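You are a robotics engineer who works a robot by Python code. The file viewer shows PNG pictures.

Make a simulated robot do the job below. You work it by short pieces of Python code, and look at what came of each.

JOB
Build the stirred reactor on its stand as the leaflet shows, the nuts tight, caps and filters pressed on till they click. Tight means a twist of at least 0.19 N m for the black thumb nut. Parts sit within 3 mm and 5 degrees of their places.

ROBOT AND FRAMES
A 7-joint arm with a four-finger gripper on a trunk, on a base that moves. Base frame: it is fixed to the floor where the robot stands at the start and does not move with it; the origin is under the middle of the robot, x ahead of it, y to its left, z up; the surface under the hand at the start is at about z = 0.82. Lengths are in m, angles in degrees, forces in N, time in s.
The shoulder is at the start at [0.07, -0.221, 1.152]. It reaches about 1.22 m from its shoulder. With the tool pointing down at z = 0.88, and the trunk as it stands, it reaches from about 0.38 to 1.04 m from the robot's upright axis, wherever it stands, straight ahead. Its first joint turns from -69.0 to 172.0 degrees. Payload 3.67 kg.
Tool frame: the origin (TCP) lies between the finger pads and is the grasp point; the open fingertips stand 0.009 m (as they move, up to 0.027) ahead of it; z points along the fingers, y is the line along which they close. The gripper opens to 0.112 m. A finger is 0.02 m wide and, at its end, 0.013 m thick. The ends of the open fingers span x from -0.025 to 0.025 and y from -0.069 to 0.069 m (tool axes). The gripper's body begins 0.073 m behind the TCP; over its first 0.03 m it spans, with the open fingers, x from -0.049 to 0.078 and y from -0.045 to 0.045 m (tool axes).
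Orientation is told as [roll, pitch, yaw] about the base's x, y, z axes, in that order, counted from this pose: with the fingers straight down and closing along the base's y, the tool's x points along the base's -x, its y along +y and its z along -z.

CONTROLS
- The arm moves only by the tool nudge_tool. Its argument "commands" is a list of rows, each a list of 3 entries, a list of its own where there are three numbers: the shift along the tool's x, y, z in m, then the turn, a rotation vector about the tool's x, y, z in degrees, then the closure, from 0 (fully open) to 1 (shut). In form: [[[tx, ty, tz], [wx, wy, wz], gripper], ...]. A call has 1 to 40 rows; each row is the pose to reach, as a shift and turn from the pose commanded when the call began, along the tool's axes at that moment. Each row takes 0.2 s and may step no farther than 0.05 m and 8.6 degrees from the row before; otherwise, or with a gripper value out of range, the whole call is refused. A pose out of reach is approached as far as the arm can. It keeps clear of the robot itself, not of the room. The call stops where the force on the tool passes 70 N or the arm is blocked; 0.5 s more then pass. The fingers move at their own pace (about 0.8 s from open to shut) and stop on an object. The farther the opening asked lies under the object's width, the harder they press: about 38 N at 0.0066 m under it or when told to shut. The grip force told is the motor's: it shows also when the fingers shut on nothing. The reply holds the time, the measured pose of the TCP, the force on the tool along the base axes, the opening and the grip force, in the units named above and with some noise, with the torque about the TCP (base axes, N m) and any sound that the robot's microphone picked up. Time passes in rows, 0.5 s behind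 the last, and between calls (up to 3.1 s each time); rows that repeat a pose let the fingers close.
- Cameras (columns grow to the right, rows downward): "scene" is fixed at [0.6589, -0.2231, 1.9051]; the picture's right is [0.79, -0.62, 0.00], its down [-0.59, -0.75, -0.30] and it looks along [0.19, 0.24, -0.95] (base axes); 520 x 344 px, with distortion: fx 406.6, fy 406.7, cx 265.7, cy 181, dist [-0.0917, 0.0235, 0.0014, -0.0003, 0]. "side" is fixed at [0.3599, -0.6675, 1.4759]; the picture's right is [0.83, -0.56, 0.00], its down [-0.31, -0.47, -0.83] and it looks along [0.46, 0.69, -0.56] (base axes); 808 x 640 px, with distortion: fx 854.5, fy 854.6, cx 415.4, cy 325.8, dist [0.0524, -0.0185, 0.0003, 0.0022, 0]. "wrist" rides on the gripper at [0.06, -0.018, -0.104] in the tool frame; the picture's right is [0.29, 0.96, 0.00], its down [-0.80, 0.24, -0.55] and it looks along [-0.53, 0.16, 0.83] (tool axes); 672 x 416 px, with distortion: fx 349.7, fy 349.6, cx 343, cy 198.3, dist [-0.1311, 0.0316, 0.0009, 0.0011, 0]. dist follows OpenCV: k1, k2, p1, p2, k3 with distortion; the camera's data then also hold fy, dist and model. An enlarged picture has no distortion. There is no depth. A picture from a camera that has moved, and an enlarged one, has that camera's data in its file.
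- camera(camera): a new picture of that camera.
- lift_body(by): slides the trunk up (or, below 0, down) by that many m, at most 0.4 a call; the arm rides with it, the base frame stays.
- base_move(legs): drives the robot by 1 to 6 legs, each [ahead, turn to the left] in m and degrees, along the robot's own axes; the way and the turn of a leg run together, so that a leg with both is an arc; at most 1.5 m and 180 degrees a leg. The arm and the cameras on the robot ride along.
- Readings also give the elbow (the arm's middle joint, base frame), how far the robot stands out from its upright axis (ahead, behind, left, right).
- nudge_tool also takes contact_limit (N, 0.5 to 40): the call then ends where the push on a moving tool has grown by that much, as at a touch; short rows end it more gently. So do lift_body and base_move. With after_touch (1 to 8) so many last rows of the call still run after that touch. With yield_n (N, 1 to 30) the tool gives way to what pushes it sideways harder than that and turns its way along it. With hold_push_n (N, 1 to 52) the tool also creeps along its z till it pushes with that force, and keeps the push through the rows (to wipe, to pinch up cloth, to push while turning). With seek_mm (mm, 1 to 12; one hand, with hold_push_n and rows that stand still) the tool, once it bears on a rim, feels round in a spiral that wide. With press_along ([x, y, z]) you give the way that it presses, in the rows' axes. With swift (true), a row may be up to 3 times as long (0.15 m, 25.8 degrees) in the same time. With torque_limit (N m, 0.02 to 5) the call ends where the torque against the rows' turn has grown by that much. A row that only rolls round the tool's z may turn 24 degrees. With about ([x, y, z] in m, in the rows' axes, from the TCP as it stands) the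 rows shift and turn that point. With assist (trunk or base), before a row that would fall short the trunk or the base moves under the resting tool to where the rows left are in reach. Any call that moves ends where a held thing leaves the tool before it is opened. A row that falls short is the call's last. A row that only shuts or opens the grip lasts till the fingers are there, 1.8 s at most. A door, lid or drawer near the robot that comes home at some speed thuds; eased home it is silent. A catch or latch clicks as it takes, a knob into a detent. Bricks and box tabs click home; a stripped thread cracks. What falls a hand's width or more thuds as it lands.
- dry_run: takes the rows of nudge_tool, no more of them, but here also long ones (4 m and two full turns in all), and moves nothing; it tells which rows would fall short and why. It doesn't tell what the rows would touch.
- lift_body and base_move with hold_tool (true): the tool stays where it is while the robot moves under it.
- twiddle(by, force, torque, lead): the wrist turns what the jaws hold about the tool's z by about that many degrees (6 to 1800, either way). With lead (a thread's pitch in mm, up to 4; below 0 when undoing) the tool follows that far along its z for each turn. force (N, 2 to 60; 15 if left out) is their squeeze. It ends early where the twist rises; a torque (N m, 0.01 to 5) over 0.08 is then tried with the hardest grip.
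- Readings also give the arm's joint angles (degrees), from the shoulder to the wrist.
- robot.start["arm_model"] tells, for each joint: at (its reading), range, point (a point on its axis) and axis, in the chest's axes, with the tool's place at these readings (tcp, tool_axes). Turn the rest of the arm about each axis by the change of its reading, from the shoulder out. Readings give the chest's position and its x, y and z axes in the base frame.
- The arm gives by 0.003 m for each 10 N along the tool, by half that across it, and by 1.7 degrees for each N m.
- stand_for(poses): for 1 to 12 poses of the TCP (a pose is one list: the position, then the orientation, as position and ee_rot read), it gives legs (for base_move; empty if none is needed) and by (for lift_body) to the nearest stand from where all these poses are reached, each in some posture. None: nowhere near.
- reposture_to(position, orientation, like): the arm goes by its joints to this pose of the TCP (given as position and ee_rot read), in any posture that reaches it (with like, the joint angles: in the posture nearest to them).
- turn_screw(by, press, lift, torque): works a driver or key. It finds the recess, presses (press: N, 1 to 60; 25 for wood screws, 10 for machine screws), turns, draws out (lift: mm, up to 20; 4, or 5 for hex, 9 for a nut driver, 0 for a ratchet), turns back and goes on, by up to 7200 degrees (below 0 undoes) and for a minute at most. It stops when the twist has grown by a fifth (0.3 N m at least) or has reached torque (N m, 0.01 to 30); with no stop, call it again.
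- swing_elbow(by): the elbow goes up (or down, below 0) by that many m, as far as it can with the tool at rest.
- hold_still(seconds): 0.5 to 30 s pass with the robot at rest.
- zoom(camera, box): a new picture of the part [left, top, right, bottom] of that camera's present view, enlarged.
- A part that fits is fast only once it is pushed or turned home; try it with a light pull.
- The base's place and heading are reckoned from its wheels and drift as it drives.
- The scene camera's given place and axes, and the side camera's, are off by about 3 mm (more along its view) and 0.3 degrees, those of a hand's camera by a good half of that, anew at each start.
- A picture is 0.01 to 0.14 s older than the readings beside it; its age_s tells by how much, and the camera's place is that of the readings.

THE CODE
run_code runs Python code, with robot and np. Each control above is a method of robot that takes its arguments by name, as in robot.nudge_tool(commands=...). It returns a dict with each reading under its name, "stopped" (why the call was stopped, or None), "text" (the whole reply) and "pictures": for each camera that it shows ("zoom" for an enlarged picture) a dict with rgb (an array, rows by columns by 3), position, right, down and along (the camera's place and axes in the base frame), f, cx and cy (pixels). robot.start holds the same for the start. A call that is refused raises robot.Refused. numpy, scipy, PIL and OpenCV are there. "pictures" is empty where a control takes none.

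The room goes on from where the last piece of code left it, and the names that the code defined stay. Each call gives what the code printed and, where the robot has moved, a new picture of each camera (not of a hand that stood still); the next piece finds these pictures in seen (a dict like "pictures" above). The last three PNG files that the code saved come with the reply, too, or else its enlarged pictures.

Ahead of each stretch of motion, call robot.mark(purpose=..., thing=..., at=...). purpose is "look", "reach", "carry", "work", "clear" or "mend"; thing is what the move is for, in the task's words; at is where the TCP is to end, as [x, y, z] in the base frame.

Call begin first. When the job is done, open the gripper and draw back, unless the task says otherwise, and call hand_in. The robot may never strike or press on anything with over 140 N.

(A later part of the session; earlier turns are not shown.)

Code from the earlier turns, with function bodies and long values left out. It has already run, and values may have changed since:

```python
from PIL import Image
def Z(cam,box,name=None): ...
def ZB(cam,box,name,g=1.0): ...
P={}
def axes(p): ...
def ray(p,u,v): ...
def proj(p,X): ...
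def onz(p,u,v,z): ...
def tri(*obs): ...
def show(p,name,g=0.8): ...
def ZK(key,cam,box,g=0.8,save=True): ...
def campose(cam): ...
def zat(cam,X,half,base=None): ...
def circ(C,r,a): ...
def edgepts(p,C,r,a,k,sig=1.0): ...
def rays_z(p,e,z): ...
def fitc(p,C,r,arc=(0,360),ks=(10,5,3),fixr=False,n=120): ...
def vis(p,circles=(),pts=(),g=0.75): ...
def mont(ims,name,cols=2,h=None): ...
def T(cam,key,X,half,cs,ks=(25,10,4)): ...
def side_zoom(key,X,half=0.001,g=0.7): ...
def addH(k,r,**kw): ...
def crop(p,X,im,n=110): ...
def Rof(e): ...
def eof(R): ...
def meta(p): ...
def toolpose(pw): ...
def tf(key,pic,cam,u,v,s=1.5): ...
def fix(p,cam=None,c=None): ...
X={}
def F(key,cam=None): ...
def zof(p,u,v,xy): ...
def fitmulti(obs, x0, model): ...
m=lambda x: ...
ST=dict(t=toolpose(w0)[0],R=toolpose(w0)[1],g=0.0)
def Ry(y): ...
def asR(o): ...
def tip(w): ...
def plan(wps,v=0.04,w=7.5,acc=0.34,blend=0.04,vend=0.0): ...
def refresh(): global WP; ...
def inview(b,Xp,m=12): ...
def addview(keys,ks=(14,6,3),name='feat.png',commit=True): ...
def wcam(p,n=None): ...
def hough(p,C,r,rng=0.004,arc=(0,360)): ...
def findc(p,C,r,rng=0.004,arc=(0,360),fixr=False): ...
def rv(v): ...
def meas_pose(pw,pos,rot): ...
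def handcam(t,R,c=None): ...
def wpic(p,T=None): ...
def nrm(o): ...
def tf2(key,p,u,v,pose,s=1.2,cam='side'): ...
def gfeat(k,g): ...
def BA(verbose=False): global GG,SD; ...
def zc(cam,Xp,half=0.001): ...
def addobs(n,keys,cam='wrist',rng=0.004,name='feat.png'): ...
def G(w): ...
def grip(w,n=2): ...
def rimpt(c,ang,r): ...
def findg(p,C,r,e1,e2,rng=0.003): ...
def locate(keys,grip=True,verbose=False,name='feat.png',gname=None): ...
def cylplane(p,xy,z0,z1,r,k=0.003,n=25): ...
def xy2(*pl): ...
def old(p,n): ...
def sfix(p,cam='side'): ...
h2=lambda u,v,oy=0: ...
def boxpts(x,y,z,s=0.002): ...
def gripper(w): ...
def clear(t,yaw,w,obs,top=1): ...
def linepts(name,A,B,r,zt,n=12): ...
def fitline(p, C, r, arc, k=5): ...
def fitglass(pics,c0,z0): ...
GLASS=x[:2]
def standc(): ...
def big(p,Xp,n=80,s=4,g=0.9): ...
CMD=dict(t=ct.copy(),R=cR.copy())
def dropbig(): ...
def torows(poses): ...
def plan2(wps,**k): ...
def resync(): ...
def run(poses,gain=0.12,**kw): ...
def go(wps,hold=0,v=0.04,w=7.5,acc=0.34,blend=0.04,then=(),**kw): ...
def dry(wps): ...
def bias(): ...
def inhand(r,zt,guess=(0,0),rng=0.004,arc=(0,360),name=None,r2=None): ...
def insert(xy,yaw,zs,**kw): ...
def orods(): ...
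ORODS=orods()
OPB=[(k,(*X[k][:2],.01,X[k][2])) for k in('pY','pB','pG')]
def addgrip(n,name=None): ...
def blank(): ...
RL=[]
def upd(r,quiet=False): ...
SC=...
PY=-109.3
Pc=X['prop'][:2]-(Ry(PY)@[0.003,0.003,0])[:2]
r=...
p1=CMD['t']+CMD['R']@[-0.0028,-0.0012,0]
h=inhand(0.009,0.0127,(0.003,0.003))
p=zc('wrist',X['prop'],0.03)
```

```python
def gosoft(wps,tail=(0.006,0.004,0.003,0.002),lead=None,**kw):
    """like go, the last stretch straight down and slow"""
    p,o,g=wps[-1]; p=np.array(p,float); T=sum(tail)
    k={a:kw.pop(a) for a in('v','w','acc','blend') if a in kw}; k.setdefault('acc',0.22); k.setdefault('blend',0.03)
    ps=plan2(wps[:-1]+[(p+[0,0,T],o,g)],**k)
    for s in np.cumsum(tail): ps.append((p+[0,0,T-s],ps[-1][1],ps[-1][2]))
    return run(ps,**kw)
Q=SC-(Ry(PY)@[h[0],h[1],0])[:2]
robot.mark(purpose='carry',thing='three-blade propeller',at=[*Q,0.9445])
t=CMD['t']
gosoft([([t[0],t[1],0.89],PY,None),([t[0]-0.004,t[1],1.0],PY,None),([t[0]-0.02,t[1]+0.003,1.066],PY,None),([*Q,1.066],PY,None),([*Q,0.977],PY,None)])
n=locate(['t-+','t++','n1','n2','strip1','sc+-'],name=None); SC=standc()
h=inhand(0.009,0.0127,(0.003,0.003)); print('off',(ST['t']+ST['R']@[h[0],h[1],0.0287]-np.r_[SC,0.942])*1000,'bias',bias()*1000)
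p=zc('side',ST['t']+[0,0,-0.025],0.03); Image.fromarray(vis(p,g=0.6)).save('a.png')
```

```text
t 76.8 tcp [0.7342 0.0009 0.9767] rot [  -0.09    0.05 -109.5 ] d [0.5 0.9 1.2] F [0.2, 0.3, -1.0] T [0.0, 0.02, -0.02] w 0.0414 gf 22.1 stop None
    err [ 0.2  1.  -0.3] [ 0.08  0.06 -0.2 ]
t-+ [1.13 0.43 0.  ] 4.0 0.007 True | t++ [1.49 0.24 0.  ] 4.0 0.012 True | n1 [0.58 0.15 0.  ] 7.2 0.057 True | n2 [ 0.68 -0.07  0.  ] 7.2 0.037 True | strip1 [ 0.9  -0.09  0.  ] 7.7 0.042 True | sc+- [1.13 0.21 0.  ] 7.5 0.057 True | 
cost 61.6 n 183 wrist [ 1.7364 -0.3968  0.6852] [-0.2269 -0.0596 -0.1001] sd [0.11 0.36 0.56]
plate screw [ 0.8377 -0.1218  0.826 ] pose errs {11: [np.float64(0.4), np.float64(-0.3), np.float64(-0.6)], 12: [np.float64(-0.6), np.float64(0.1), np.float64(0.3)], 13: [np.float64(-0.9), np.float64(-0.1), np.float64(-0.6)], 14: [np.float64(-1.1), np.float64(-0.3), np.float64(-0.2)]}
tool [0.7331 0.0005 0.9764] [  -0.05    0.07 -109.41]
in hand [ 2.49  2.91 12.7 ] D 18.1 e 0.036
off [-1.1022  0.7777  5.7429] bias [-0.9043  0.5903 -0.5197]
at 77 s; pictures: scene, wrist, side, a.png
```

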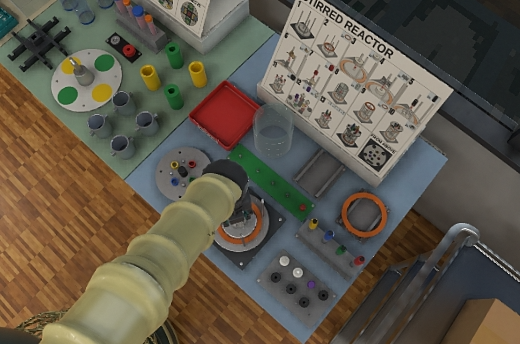

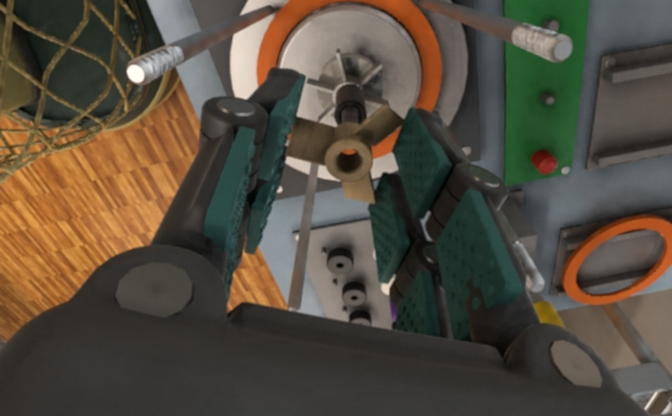

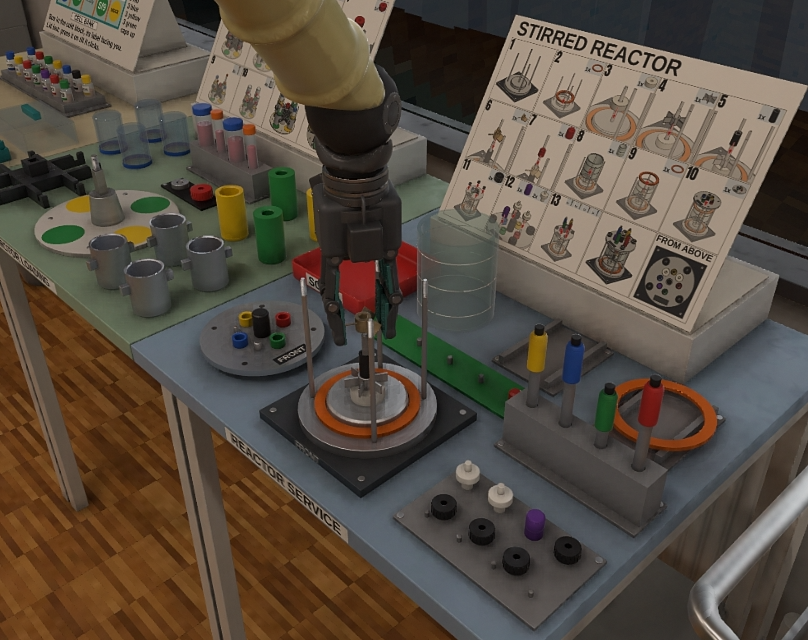

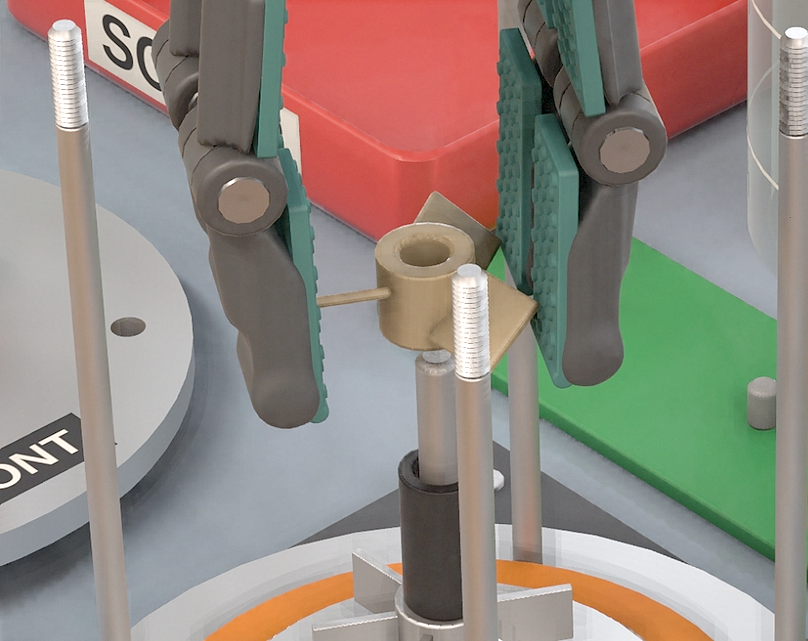

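```python
CMD['t']=CMD['t']+0.8*bias(); Q=SC-(Ry(PY)@[h[0],h[1],0])[:2]
insert(Q,PY,[0.9745,0.972,0.969,0.966,0.96,0.95,0.9447],contact_limit=7)
blank()
```

```text
t 78.8 tcp [ 0.7348 -0.0001  0.9446] rot [  -0.17    0.02 -109.42] d [ 2.3 -0.2  0.8] F [-1.0, -1.1, 0.0] T [-0.02, 0.03, 0.01] w 0.0414 gf 22.2 stop None
    err [ 0.7  0.1 -0.1] [ 0.08  0.15 -0.12]
at 79 s; pictures: scene, wrist, side, none.png
```

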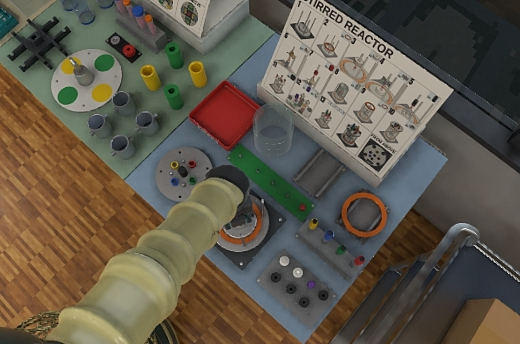

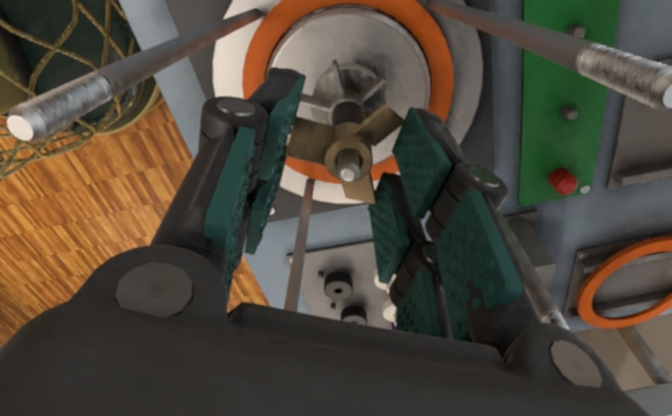

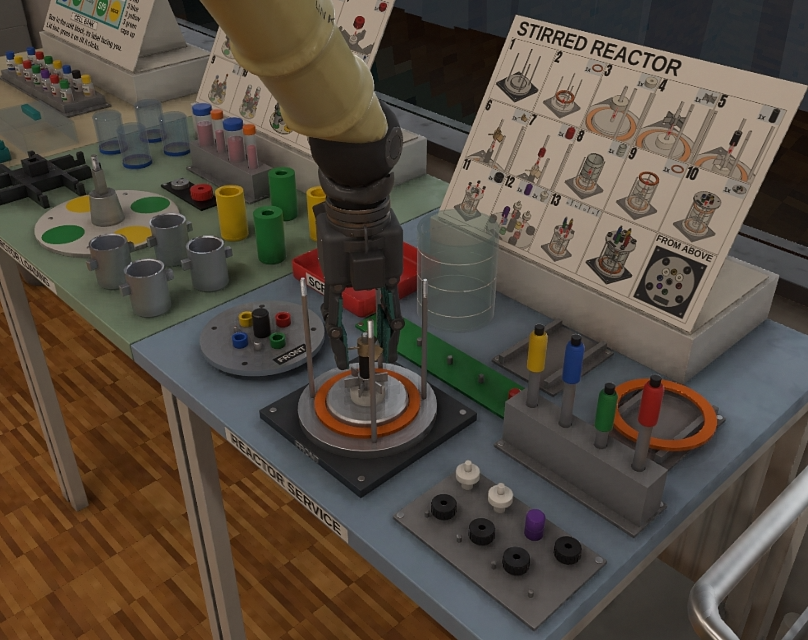

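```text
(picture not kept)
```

```python
RC=np.array([0.8968,-0.0733,0.8422])
ORACK=linepts('rack',(0.849,-0.128),(0.88,-0.122),.004,.879)
for y in(-120,-110,-100,-90,-80): print(y,clear(np.array([*RC[:2],0.853]),y,0.026,OPB+ORACK+ORODS,2))
robot.mark(purpose='clear',thing='three-blade propeller',at=[*Q,1.06])
grip(0.05,1)
robot.mark(purpose='reach',thing='red cap',at=[*RC[:2],0.853])
gosoft([([*Q,0.99],PY,None),([*Q,1.062],-106,G(0.04)),([RC[0]-0.005,RC[1]+0.003,1.062],-92,G(0.026)),([*RC[:2],0.98],-90,None),([*RC[:2],0.876],-90,None)])
n=locate(['strip1','sc+-','rack','pY'],name=None)
p=zc('wrist',RC,0.014); P['rc']=p; C,r,e=findc(p,RC,0.005); print(C,r,e,'bias',bias()*1000); Image.fromarray(vis(p,[(C,r)],g=0.7)).save('a.png')
p=zc('side',np.r_[SC,0.9],0.05); Image.fromarray(vis(p,g=0.7)).save('b.png')
```

```text
-120 [(np.float64(11.6), 'pY'), (np.float64(20.8), 'rack')]
-110 [(np.float64(11.1), 'pY'), (np.float64(25.2), 'rack')]
-100 [(np.float64(8.9), 'pY'), (np.float64(21.6), 'rack')]
-90 [(np.float64(10.6), 'pY'), (np.float64(18.0), 'rack')]
-80 [(np.float64(14.3), 'rack'), (np.float64(14.4), 'rack')]
t 79.5 tcp [ 0.7336 -0.0004  0.9449] rot [  -0.19    0.03 -109.43] d [ 0.2 -0.8  0.7] F [0.1, -0.5, 0.9] T [0.02, 0.03, 0.03] w 0.0493 gf 0.1 stop None
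    ['mean force: [-0.27, 0.25, -0.35]']
t 84.0 tcp [ 0.8973 -0.074   0.8765] rot [  0.21  -0.19 -90.04] d [ 1.9 -0.9  0. ] F [0.2, -0.5, -0.4] T [-0.02, 0.0, -0.02] w 0.0266 gf 0.1 stop None
    err [ 0.5 -0.7  0.5] [-0.19 -0.21 -0.04]
strip1 [ 0.45 -0.79  0.  ] 7.6 0.08 False | sc+- [ 0.08 -0.59  0.  ] 7.6 0.042 True | rack [ 0.33 -0.81  0.  ] 7.6 0.057 True | 
side screws 4 [-1.5  2.3]
cost 63.9 n 189 wrist [ 1.736  -0.4157  0.6567] [-0.2345 -0.0601 -0.0979] sd [0.11 0.36 0.56]
plate screw [ 0.8378 -0.1219  0.8261] pose errs {12: [np.float64(-0.6), np.float64(0.0), np.float64(0.4)], 13: [np.float64(-0.8), np.float64(-0.1), np.float64(-0.5)], 14: [np.float64(-1.0), np.float64(-0.4), np.float64(-0.2)], 15: [np.float64(-0.2), np.float64(0.3), np.float64(-0.5)]}
tool [ 0.8971 -0.0737  0.876 ] [  0.18  -0.16 -90.06]
[ 0.8971 -0.0733  0.8422] 0.004890555805371638 0.07303512392133277 bias [ 0.227  -0.3196 -0.0515]
at 84 s; pictures: scene, wrist, side, a.png, b.png
```

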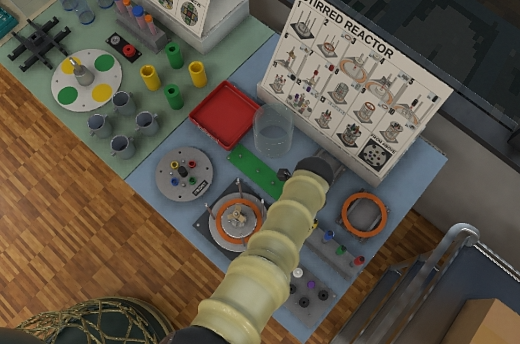

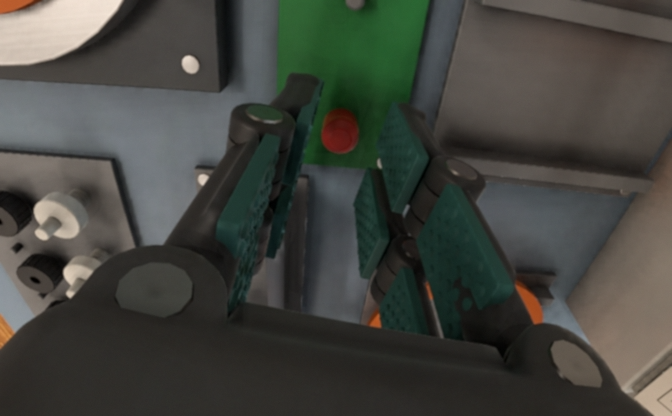

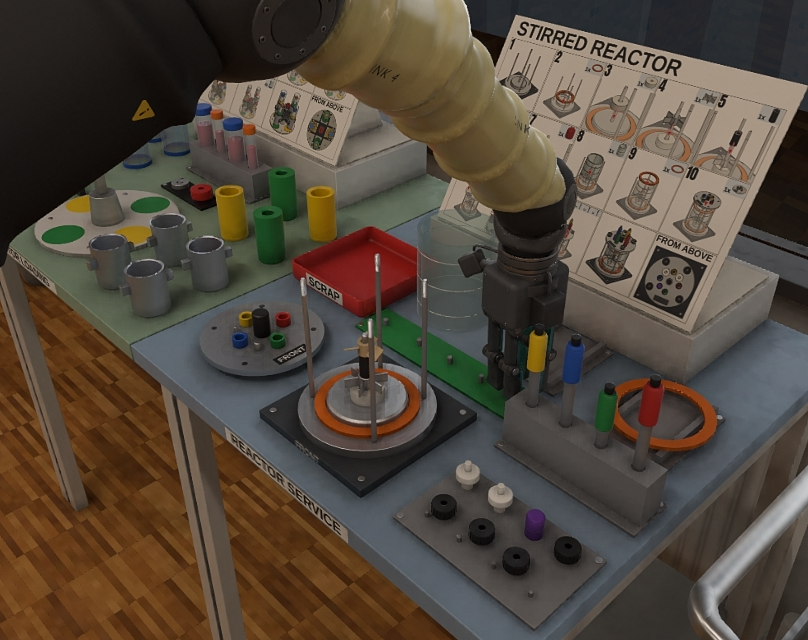

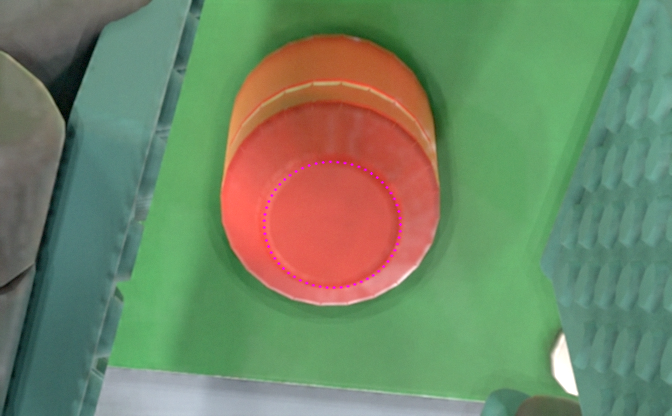

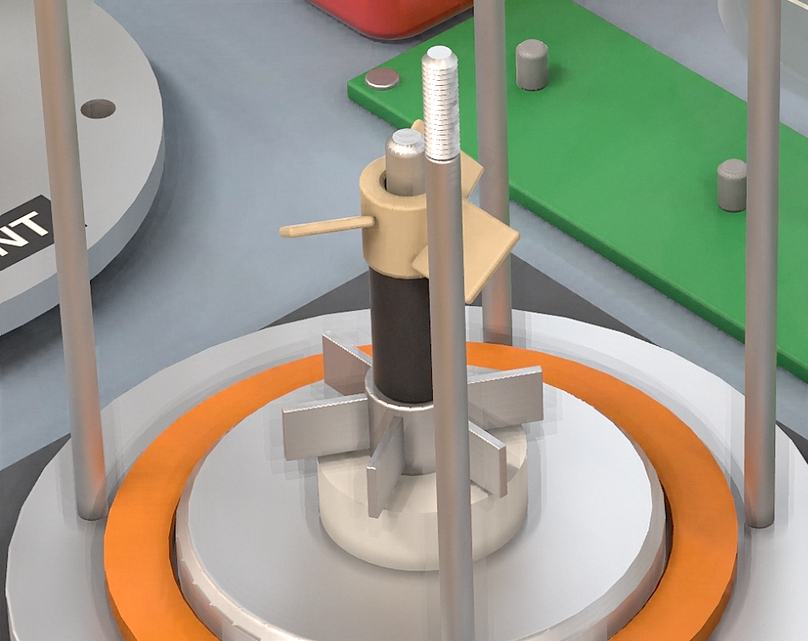

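```python
CMD['t']=CMD['t']+0.8*bias()
go([([*C[:2],0.8535],-90,None)],v=0.008,acc=0.6,then=[G(0.003)]*2)
h=inhand(0.005,0.0113)
if 0.007<ST['w']<0.017 and ST['r']['grip_force']>10:
    robot.mark(purpose='carry',thing='red cap',at=[*SC,0.977])
    t=CMD['t']
    gosoft([([t[0],t[1],0.89],-90,None),([t[0]-0.002,t[1]+0.003,1.0],-90,None),([t[0]-0.02,t[1]+0.012,1.066],-93,None),([*SC,1.066],-104,None),([*SC,0.977],-106,None)])
    n=locate(['t-+','t++','n1','n2','strip1','sc+-'],name=None); SC=standc()
    h=inhand(0.005,0.0113); print('off',(ST['t']+ST['R']@[0,0,0.0287]-np.r_[SC,0.942])*1000,'bias',bias()*1000)
    p=zc('side',ST['t']+[0,0,-0.025],0.03); Image.fromarray(vis(p,g=0.6)).save('a.png')
```

```text
t 85.7 tcp [ 0.8967 -0.0737  0.8539] rot [  0.16  -0.14 -90.02] d [1.2 0.7 2.2] F [0.2, 0.1, 1.2] T [-0.02, 0.01, -0.03] w 0.0121 gf 29.3 stop None
    ['mean force: [-0.41, 0.11, 0.22]']
    err [-0.4 -0.4  0.4] [-0.14 -0.16 -0.02]
in hand [-1.03  0.55 11.3 ] D 10.08 e 0.091
t 90.0 tcp [0.7381 0.0015 0.9775] rot [  -0.06    0.15 -105.99] d [ 0.5 -1.   0.4] F [0.0, -0.3, 0.7] T [0.02, 0.0, -0.03] w 0.0117 gf 30.1 stop None
    err [0.4 0.3 0.5] [0.16 0.02 0.01]
t-+ [-0.02 -0.04  0.  ] 4.0 0.008 True | t++ [-0.09 -0.03  0.  ] 4.0 0.014 True | n1 [-0.23  0.4   0.  ] 7.1 0.061 True | n2 [-0.17  0.33  0.  ] 7.2 0.055 True | strip1 [-0.38  0.21  0.  ] 7.7 0.044 True | sc+- [-0.25  0.23  0.  ] 7.7 0.038 True | 
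cost 64.7 n 195 wrist [ 1.7282 -0.4136  0.6439] [-0.2341 -0.0573 -0.0952] sd [0.11 0.36 0.56]
plate screw [ 0.8378 -0.1219  0.8261] pose errs {13: [np.float64(-0.8), np.float64(-0.1), np.float64(-0.5)], 14: [np.float64(-1.0), np.float64(-0.4), np.float64(-0.2)], 15: [np.float64(-0.2), np.float64(0.3), np.float64(-0.5)], 16: [np.float64(0.1), np.float64(0.0), np.float64(0.1)]}
tool [0.7382 0.0015 0.9776] [  -0.03    0.13 -105.98]
in hand [-0.97  0.13 11.3 ] D 10.13 e 0.097
off [0.4157 0.4205 6.9147] bias [0.3978 0.2976 0.5557]
at 90 s; pictures: scene, wrist, side, a.png
```

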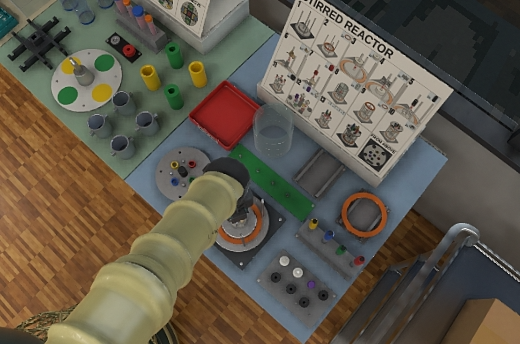

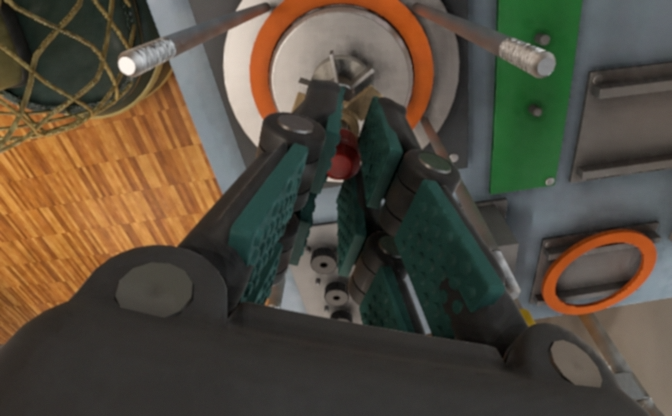

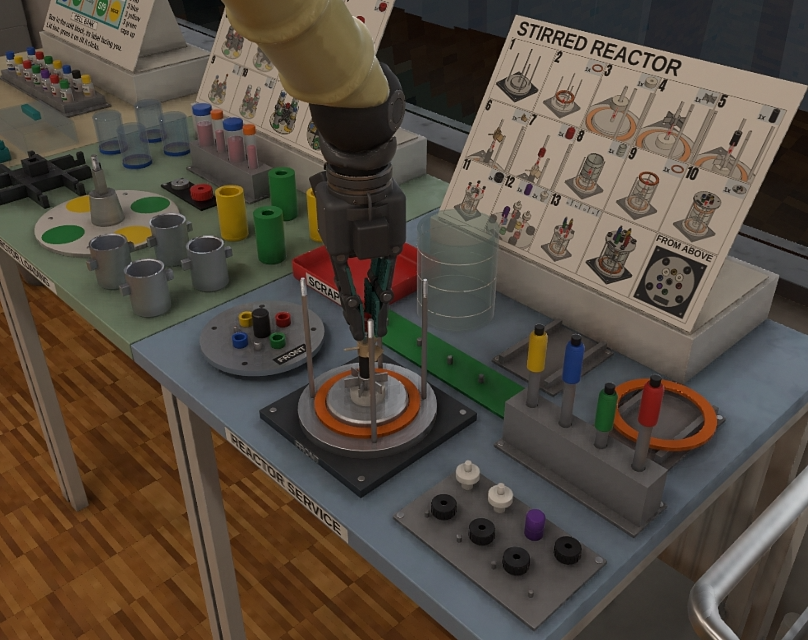

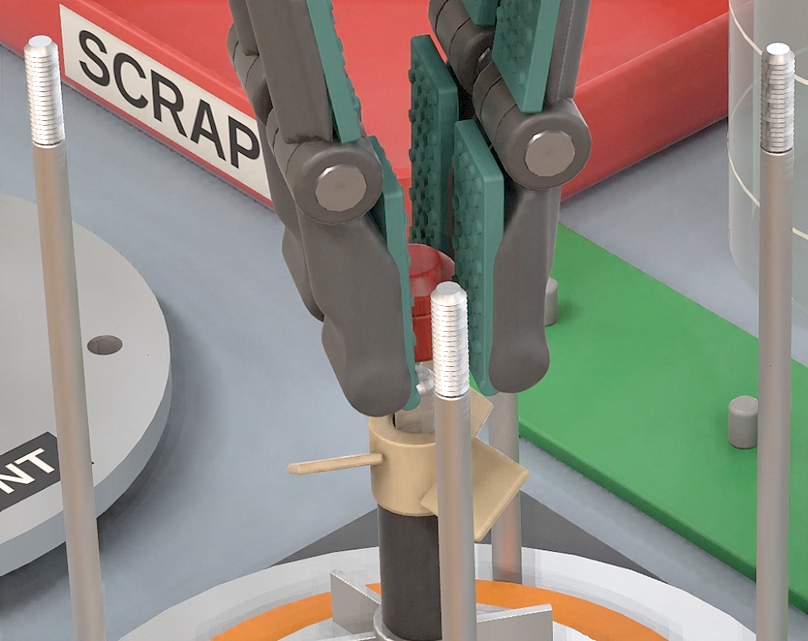

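```python
CMD['t']=CMD['t']+0.8*bias()
robot.mark(purpose='work',thing='red cap',at=[*SC,0.9605])
r=insert(SC,-106,[0.974,0.971,0.968,0.965,0.963,0.961,0.959,0.957,0.955],contact_limit=22)
h=inhand(0.005,0.0113)
p=zc('side',ST['t']+[0,0,-0.025],0.03); Image.fromarray(vis(p,g=0.6)).save('a.png')
```

```text
t 92.0 tcp [0.7374 0.0009 0.9608] rot [   0.14    0.09 -105.97] d [-0.1 -1.1  1. ] F [1.0, -1.9, 16.1] T [-0.08, 0.0, -0.03] w 0.0117 gf 29.7 stop None
    ['heard: snap']
in hand [-0.96  0.08 11.3 ] D 10.16 e 0.085
at 92 s; pictures: scene, wrist, side, a.png
```

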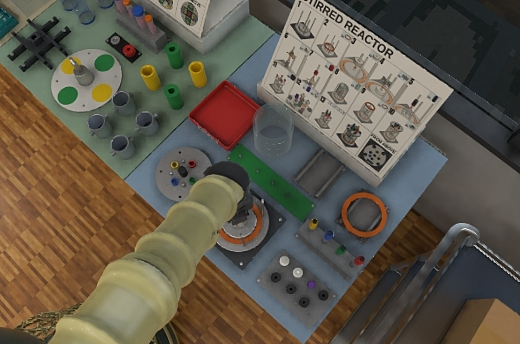

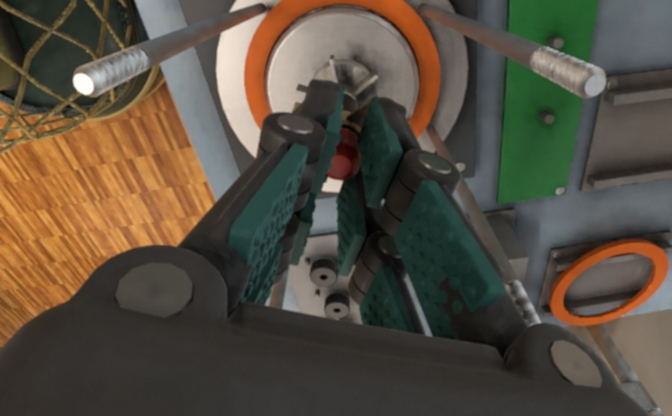

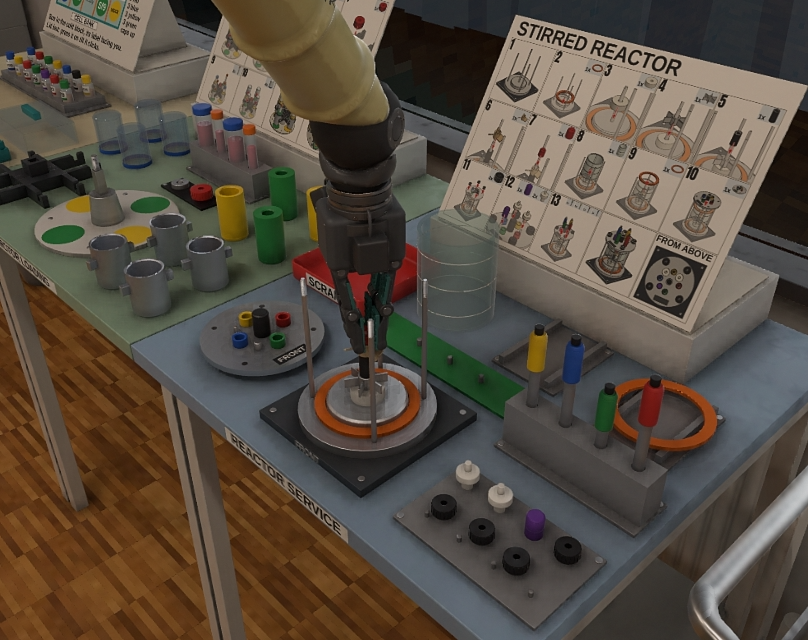

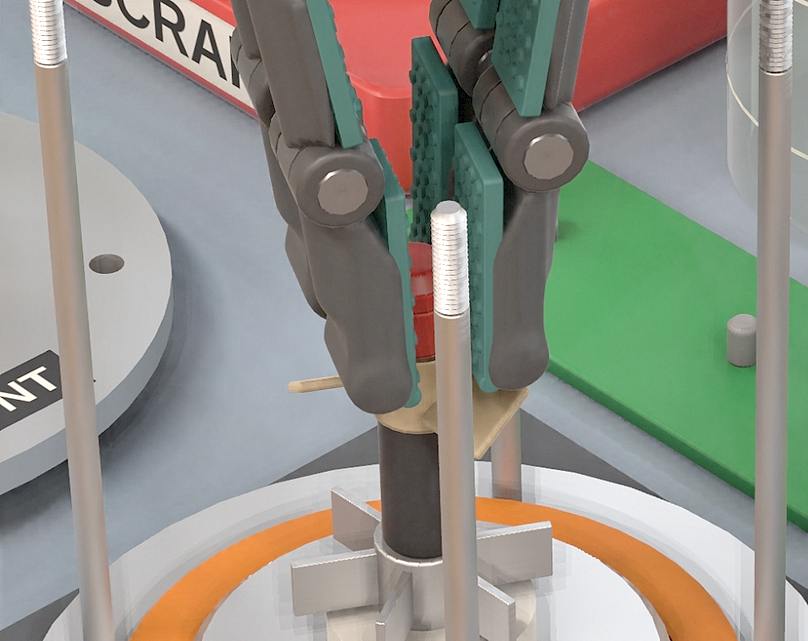

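```python
r=insert(SC,-106,[0.959,0.9613,0.9613,0.9613]); blank()
```

```text
t 92.9 tcp [0.7372 0.0012 0.9606] rot [  -0.08    0.04 -105.92] d [-0.5 -0.5  0.5] F [2.4, -1.8, 1.0] T [-0.02, -0.01, -0.02] w 0.0117 gf 29.2 stop None
    ['mean force: [2.49, -1.94, 0.67]']
at 93 s; pictures: scene, wrist, side, none.png
```

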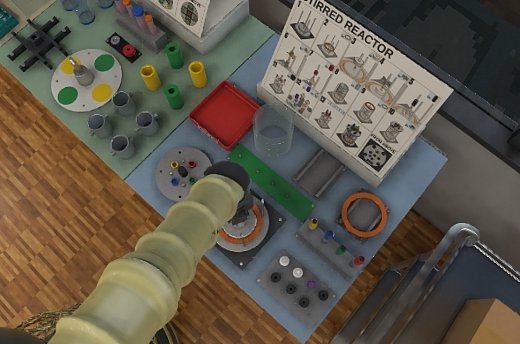

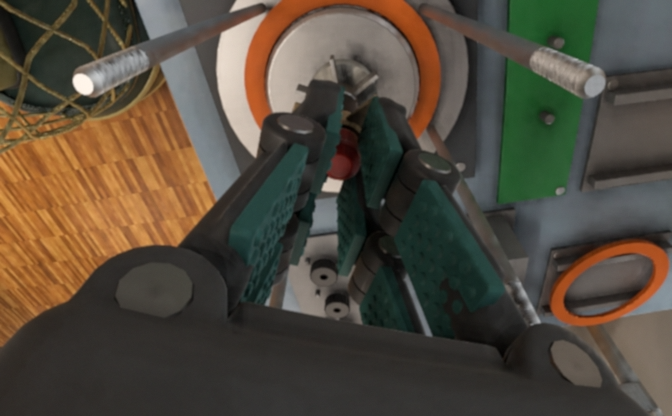

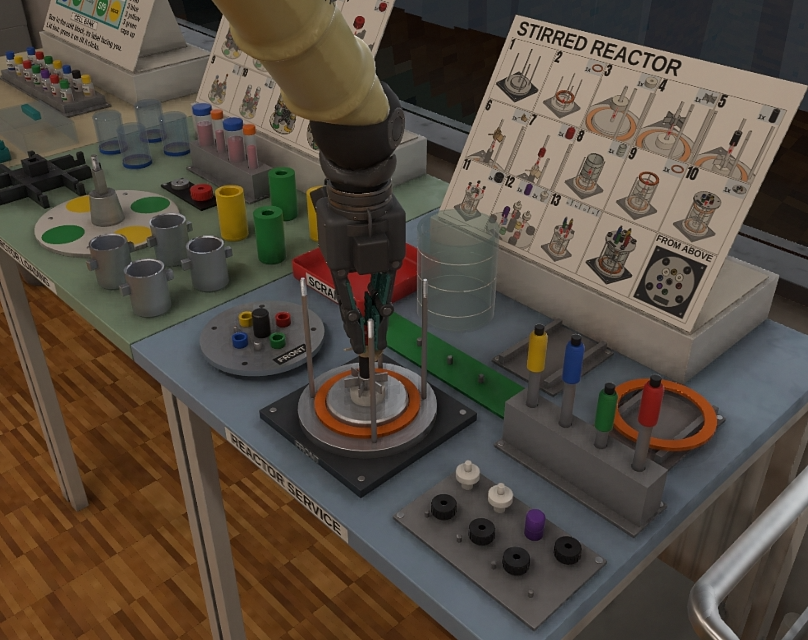

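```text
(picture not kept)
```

```python
r=insert(SC,-106,[0.9627,0.9627,0.9627]); blank()
```

```text
t 93.6 tcp [0.7373 0.0015 0.9611] rot [  -0.15    0.04 -105.96] d [-0.2  0.3  1.7] F [3.4, -1.8, -3.4] T [0.0, -0.01, 0.0] w 0.0117 gf 29.7 stop None
    ['mean force: [2.9, -1.44, -3.34]']
at 94 s; pictures: scene, wrist, side, none.png
```

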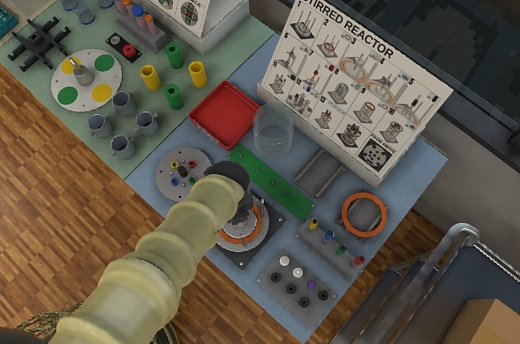

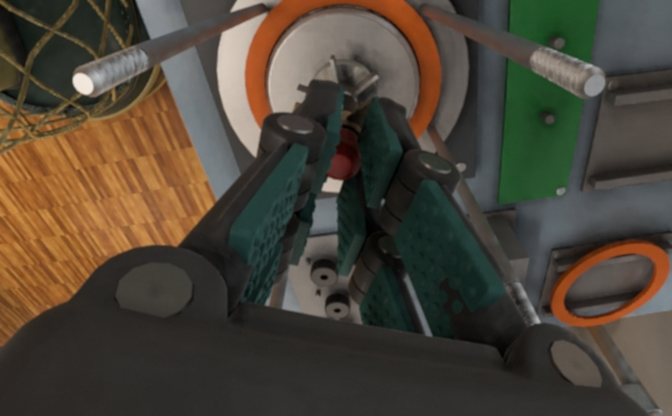

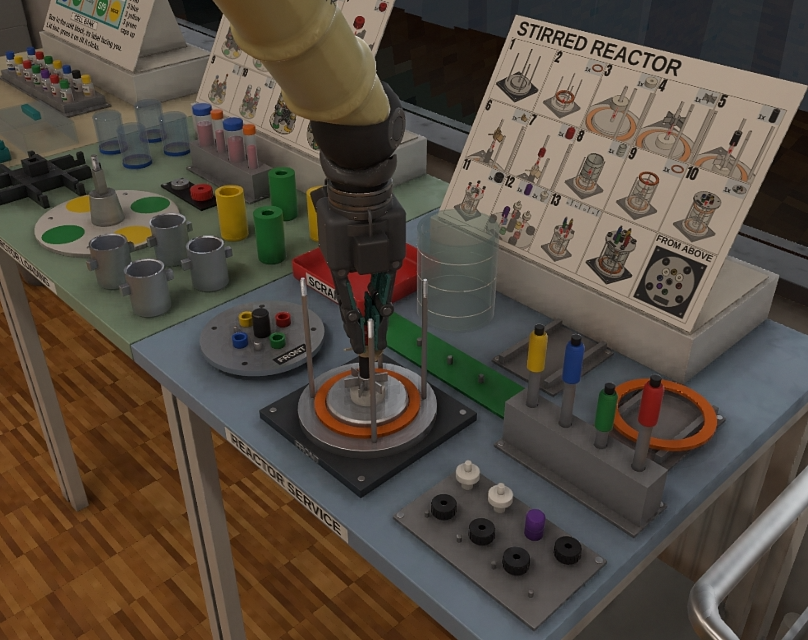

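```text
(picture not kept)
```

```python
s,w,c=sfix(P['gl_side']),old(P['gl_wrist'],0),sfix(P['gl_scene'],'scene')
x,e=fitglass([s,w,c],GLASS,0.8225); print(x,e); GLASS=x[:2]
robot.mark(purpose='clear',thing='red cap',at=[*SC,1.06])
grip(0.026,1)
GY=-79.5
robot.mark(purpose='reach',thing='glass vessel',at=[*GLASS,0.925])
gosoft([([*SC,1.0],-106,None),([*SC,1.062],-104,G(0.035)),([GLASS[0]-0.02,GLASS[1]-0.012,1.055],-82,0.0),([*GLASS,0.966],GY,0.0)])
n=locate(['strip0','strip1','sc+-','sc++','rack'],name=None); print('bias',bias()*1000)
p=zc('wrist',np.r_[GLASS,0.93],0.09); P['gw']=p; Image.fromarray(vis(p,[(np.r_[GLASS,0.9505],0.054),(np.r_[GLASS,0.9505],0.048)],g=0.7)).save('a.png')
p=zc('side',np.r_[GLASS,0.94],0.07); P['gs']=p; Image.fromarray(vis(p,[(np.r_[GLASS,0.9505],0.054)],g=0.7)).save('b.png')
p=zc('side',np.r_[SC,0.91],0.05); Image.fromarray(vis(p,g=0.7)).save('c.png')
```

```text
[0.959  0.1332 0.0541 0.8231] 0.12463052066559455
t 95.0 tcp [0.7374 0.0015 0.9608] rot [  -0.17    0.11 -105.96] d [-0.3  0.2  1.6] F [-0.3, -0.3, 0.7] T [0.02, -0.02, 0.0] w 0.0261 gf 0.1 stop None
    ['mean force: [0.81, -0.33, 0.18]']
t 98.9 tcp [0.9585 0.1334 0.9649] rot [ -0.14   0.02 -79.69] d [-0.9 -1.6  0. ] F [0.6, -0.1, 0.8] T [0.0, -0.02, -0.01] w 0.1117 gf 0.1 stop None
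    err [-0.4  0.2 -1.1] [-0.    0.14 -0.19]
strip1 [2.18 5.51 0.  ] 7.3 0.221 False | sc+- [2.39 3.69 0.  ] 7.9 0.167 False | sc++ [2.58 3.06 0.  ] 7.7 0.145 False | rack [1.6  5.04 0.  ] 7.4 0.159 False | 
side screws 4 [ 4.8 -2.9]
cost 66.7 n 199 wrist [ 1.7182 -0.4147  0.6537] [-0.2354 -0.0506 -0.1131] sd [0.11 0.36 0.56]
plate screw [ 0.8378 -0.1218  0.8261] pose errs {14: [np.float64(-1.1), np.float64(-0.4), np.float64(-0.2)], 15: [np.float64(-0.3), np.float64(0.3), np.float64(-0.5)], 16: [np.float64(0.0), np.float64(-0.0), np.float64(0.1)], 17: [np.float64(0.8), np.float64(-0.2), np.float64(0.4)]}
tool [0.9593 0.1332 0.9653] [ -0.15   0.03 -79.69]
bias [ 0.397  -0.0722 -0.5302]
at 99 s; pictures: scene, wrist, side, a.png, b.png, c.png
```

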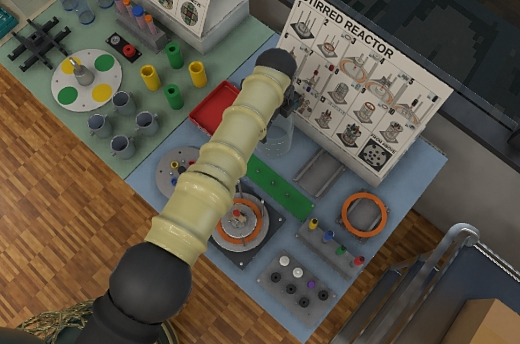

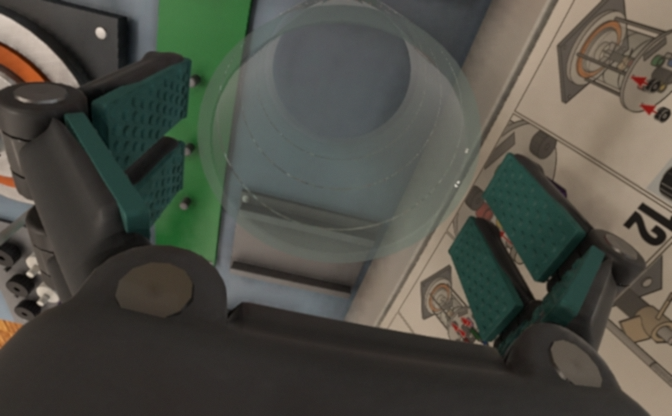

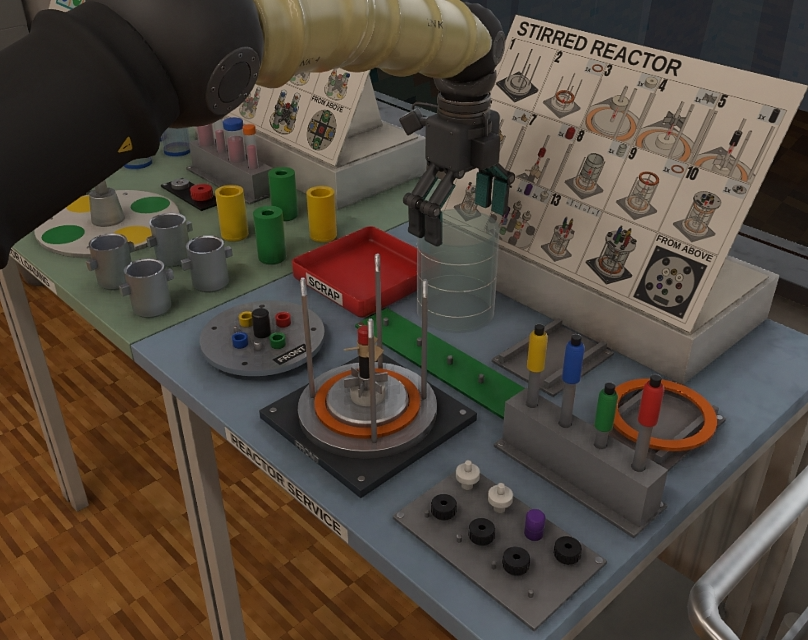

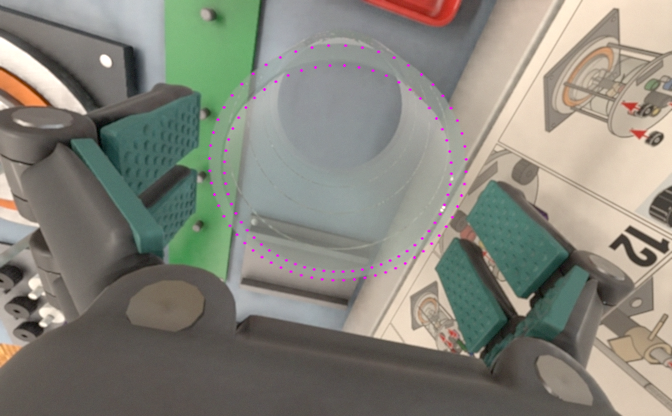

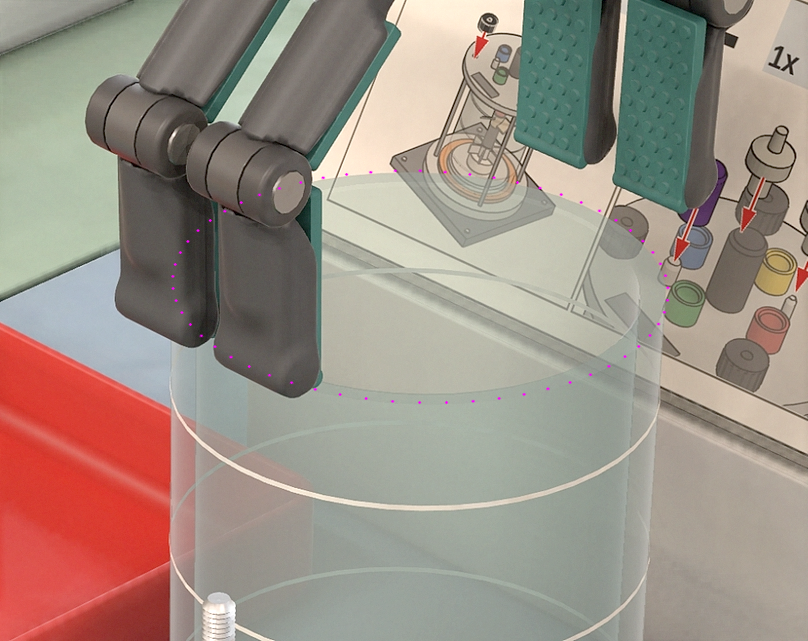

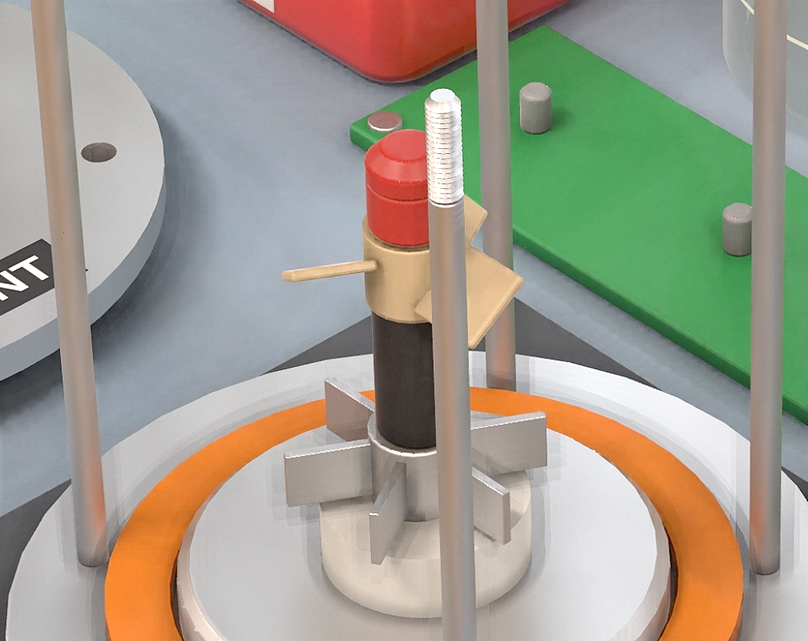

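```python
p=zc('wrist',np.r_[GLASS,0.9505],0.06); C,r,e=fitc(p,np.r_[GLASS,0.9505],0.054,ks=(6,3)); print(C,r,e,ST['R'].T@(C-ST['t'])*1000)
Image.fromarray(vis(p,[(C,r)],g=1.0)).save('a.png')
CMD['t']=CMD['t']+0.8*bias()
if abs((ST['R'].T@(C-ST['t']))[1])<0.0012:
    r=insert(GLASS,GY,[0.9625,0.96,0.957,0.953,0.945,0.93,0.925],contact_limit=4)
```

```text
[0.9584 0.1339 0.9505] 0.05368571787778417 0.06327543748131659 [ 0.8502 -0.7716 14.842 ]
t 101.2 tcp [0.9588 0.1332 0.9251] rot [ -0.19   0.14 -79.65] d [ 0.1  0.7 -0.1] F [-1.0, -0.6, -0.3] T [0.03, -0.01, 0.01] w 0.1117 gf 0.1 stop None
    err [-0.2  0.   0.1] [ 0.11  0.21 -0.15]
at 101 s; pictures: scene, wrist, side, a.png
```

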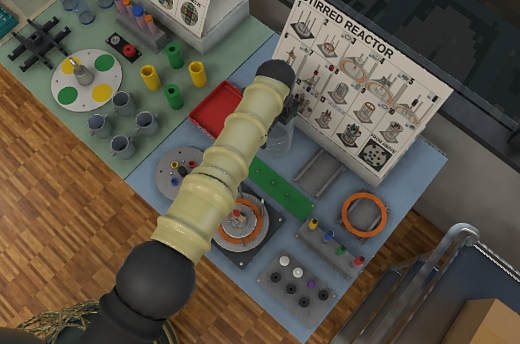

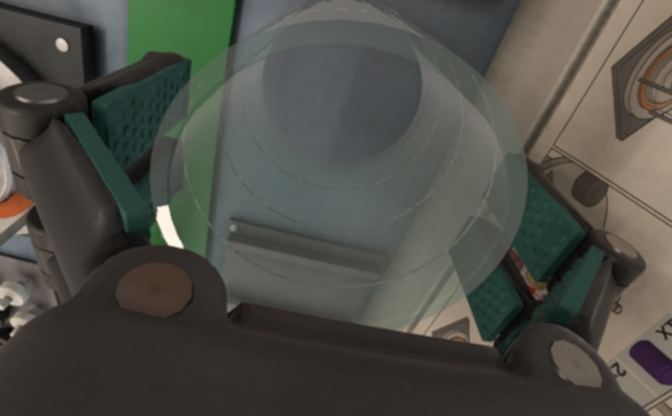

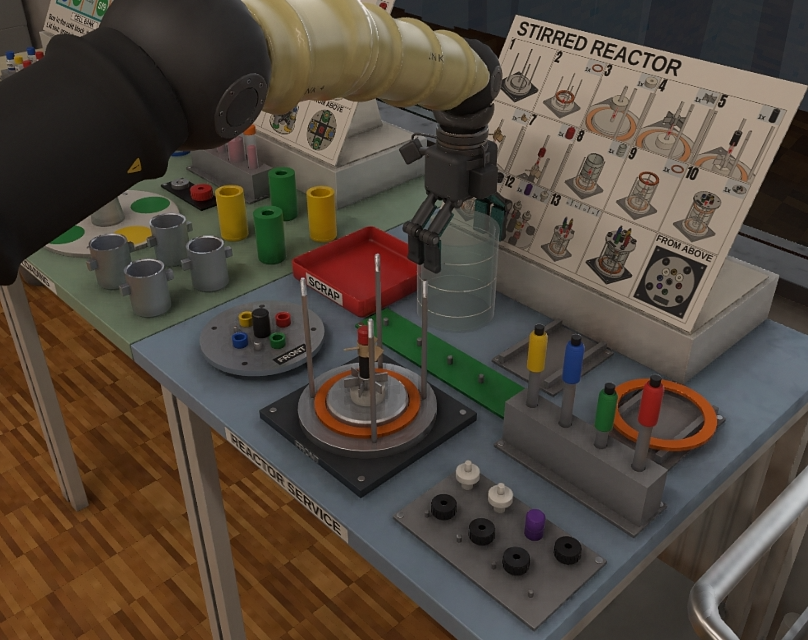

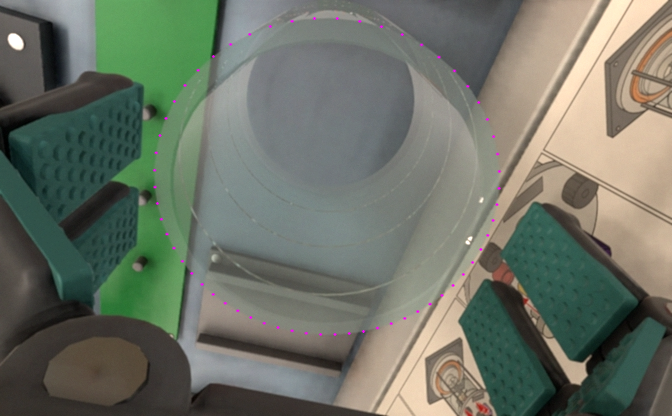

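```python
grip(0.100,2)
robot.mark(purpose='carry',thing='glass vessel',at=[*SC,0.951])
if ST['r']['grip_force']>15:
    t=CMD['t']
    gosoft([([t[0],t[1],0.96],GY,None),([t[0]-0.005,t[1]-0.003,1.06],GY,None),([t[0]-0.04,t[1]-0.025,1.145],GY,None),([SC[0]+0.01,SC[1]+0.006,1.142],GY,None),([*SC,1.117],GY,None)],v=0.03,acc=0.2,blend=0.04)
    p=zc('side',np.r_[SC,1.06],0.09); P['gs']=p; Image.fromarray(vis(p,g=0.7)).save('a.png')
```

```text
t 102.3 tcp [0.959  0.1332 0.9255] rot [ -0.18   0.14 -79.63] d [ 0.2  0.7 -0.1] F [-1.4, -1.4, 6.2] T [-0.22, 0.66, 0.16] w 0.1068 gf 37.8 stop None
    ['mean force: [-0.27, -0.07, 1.43]']
t 108.3 tcp [0.7378 0.0012 1.117 ] rot [ -0.02   0.02 -79.66] d [ 0.4  0.9 -0.6] F [-0.3, -0.6, -5.4] T [0.01, 0.01, 0.01] w 0.1068 gf 37.1 stop None
at 108 s; pictures: scene, wrist, side, a.png
```

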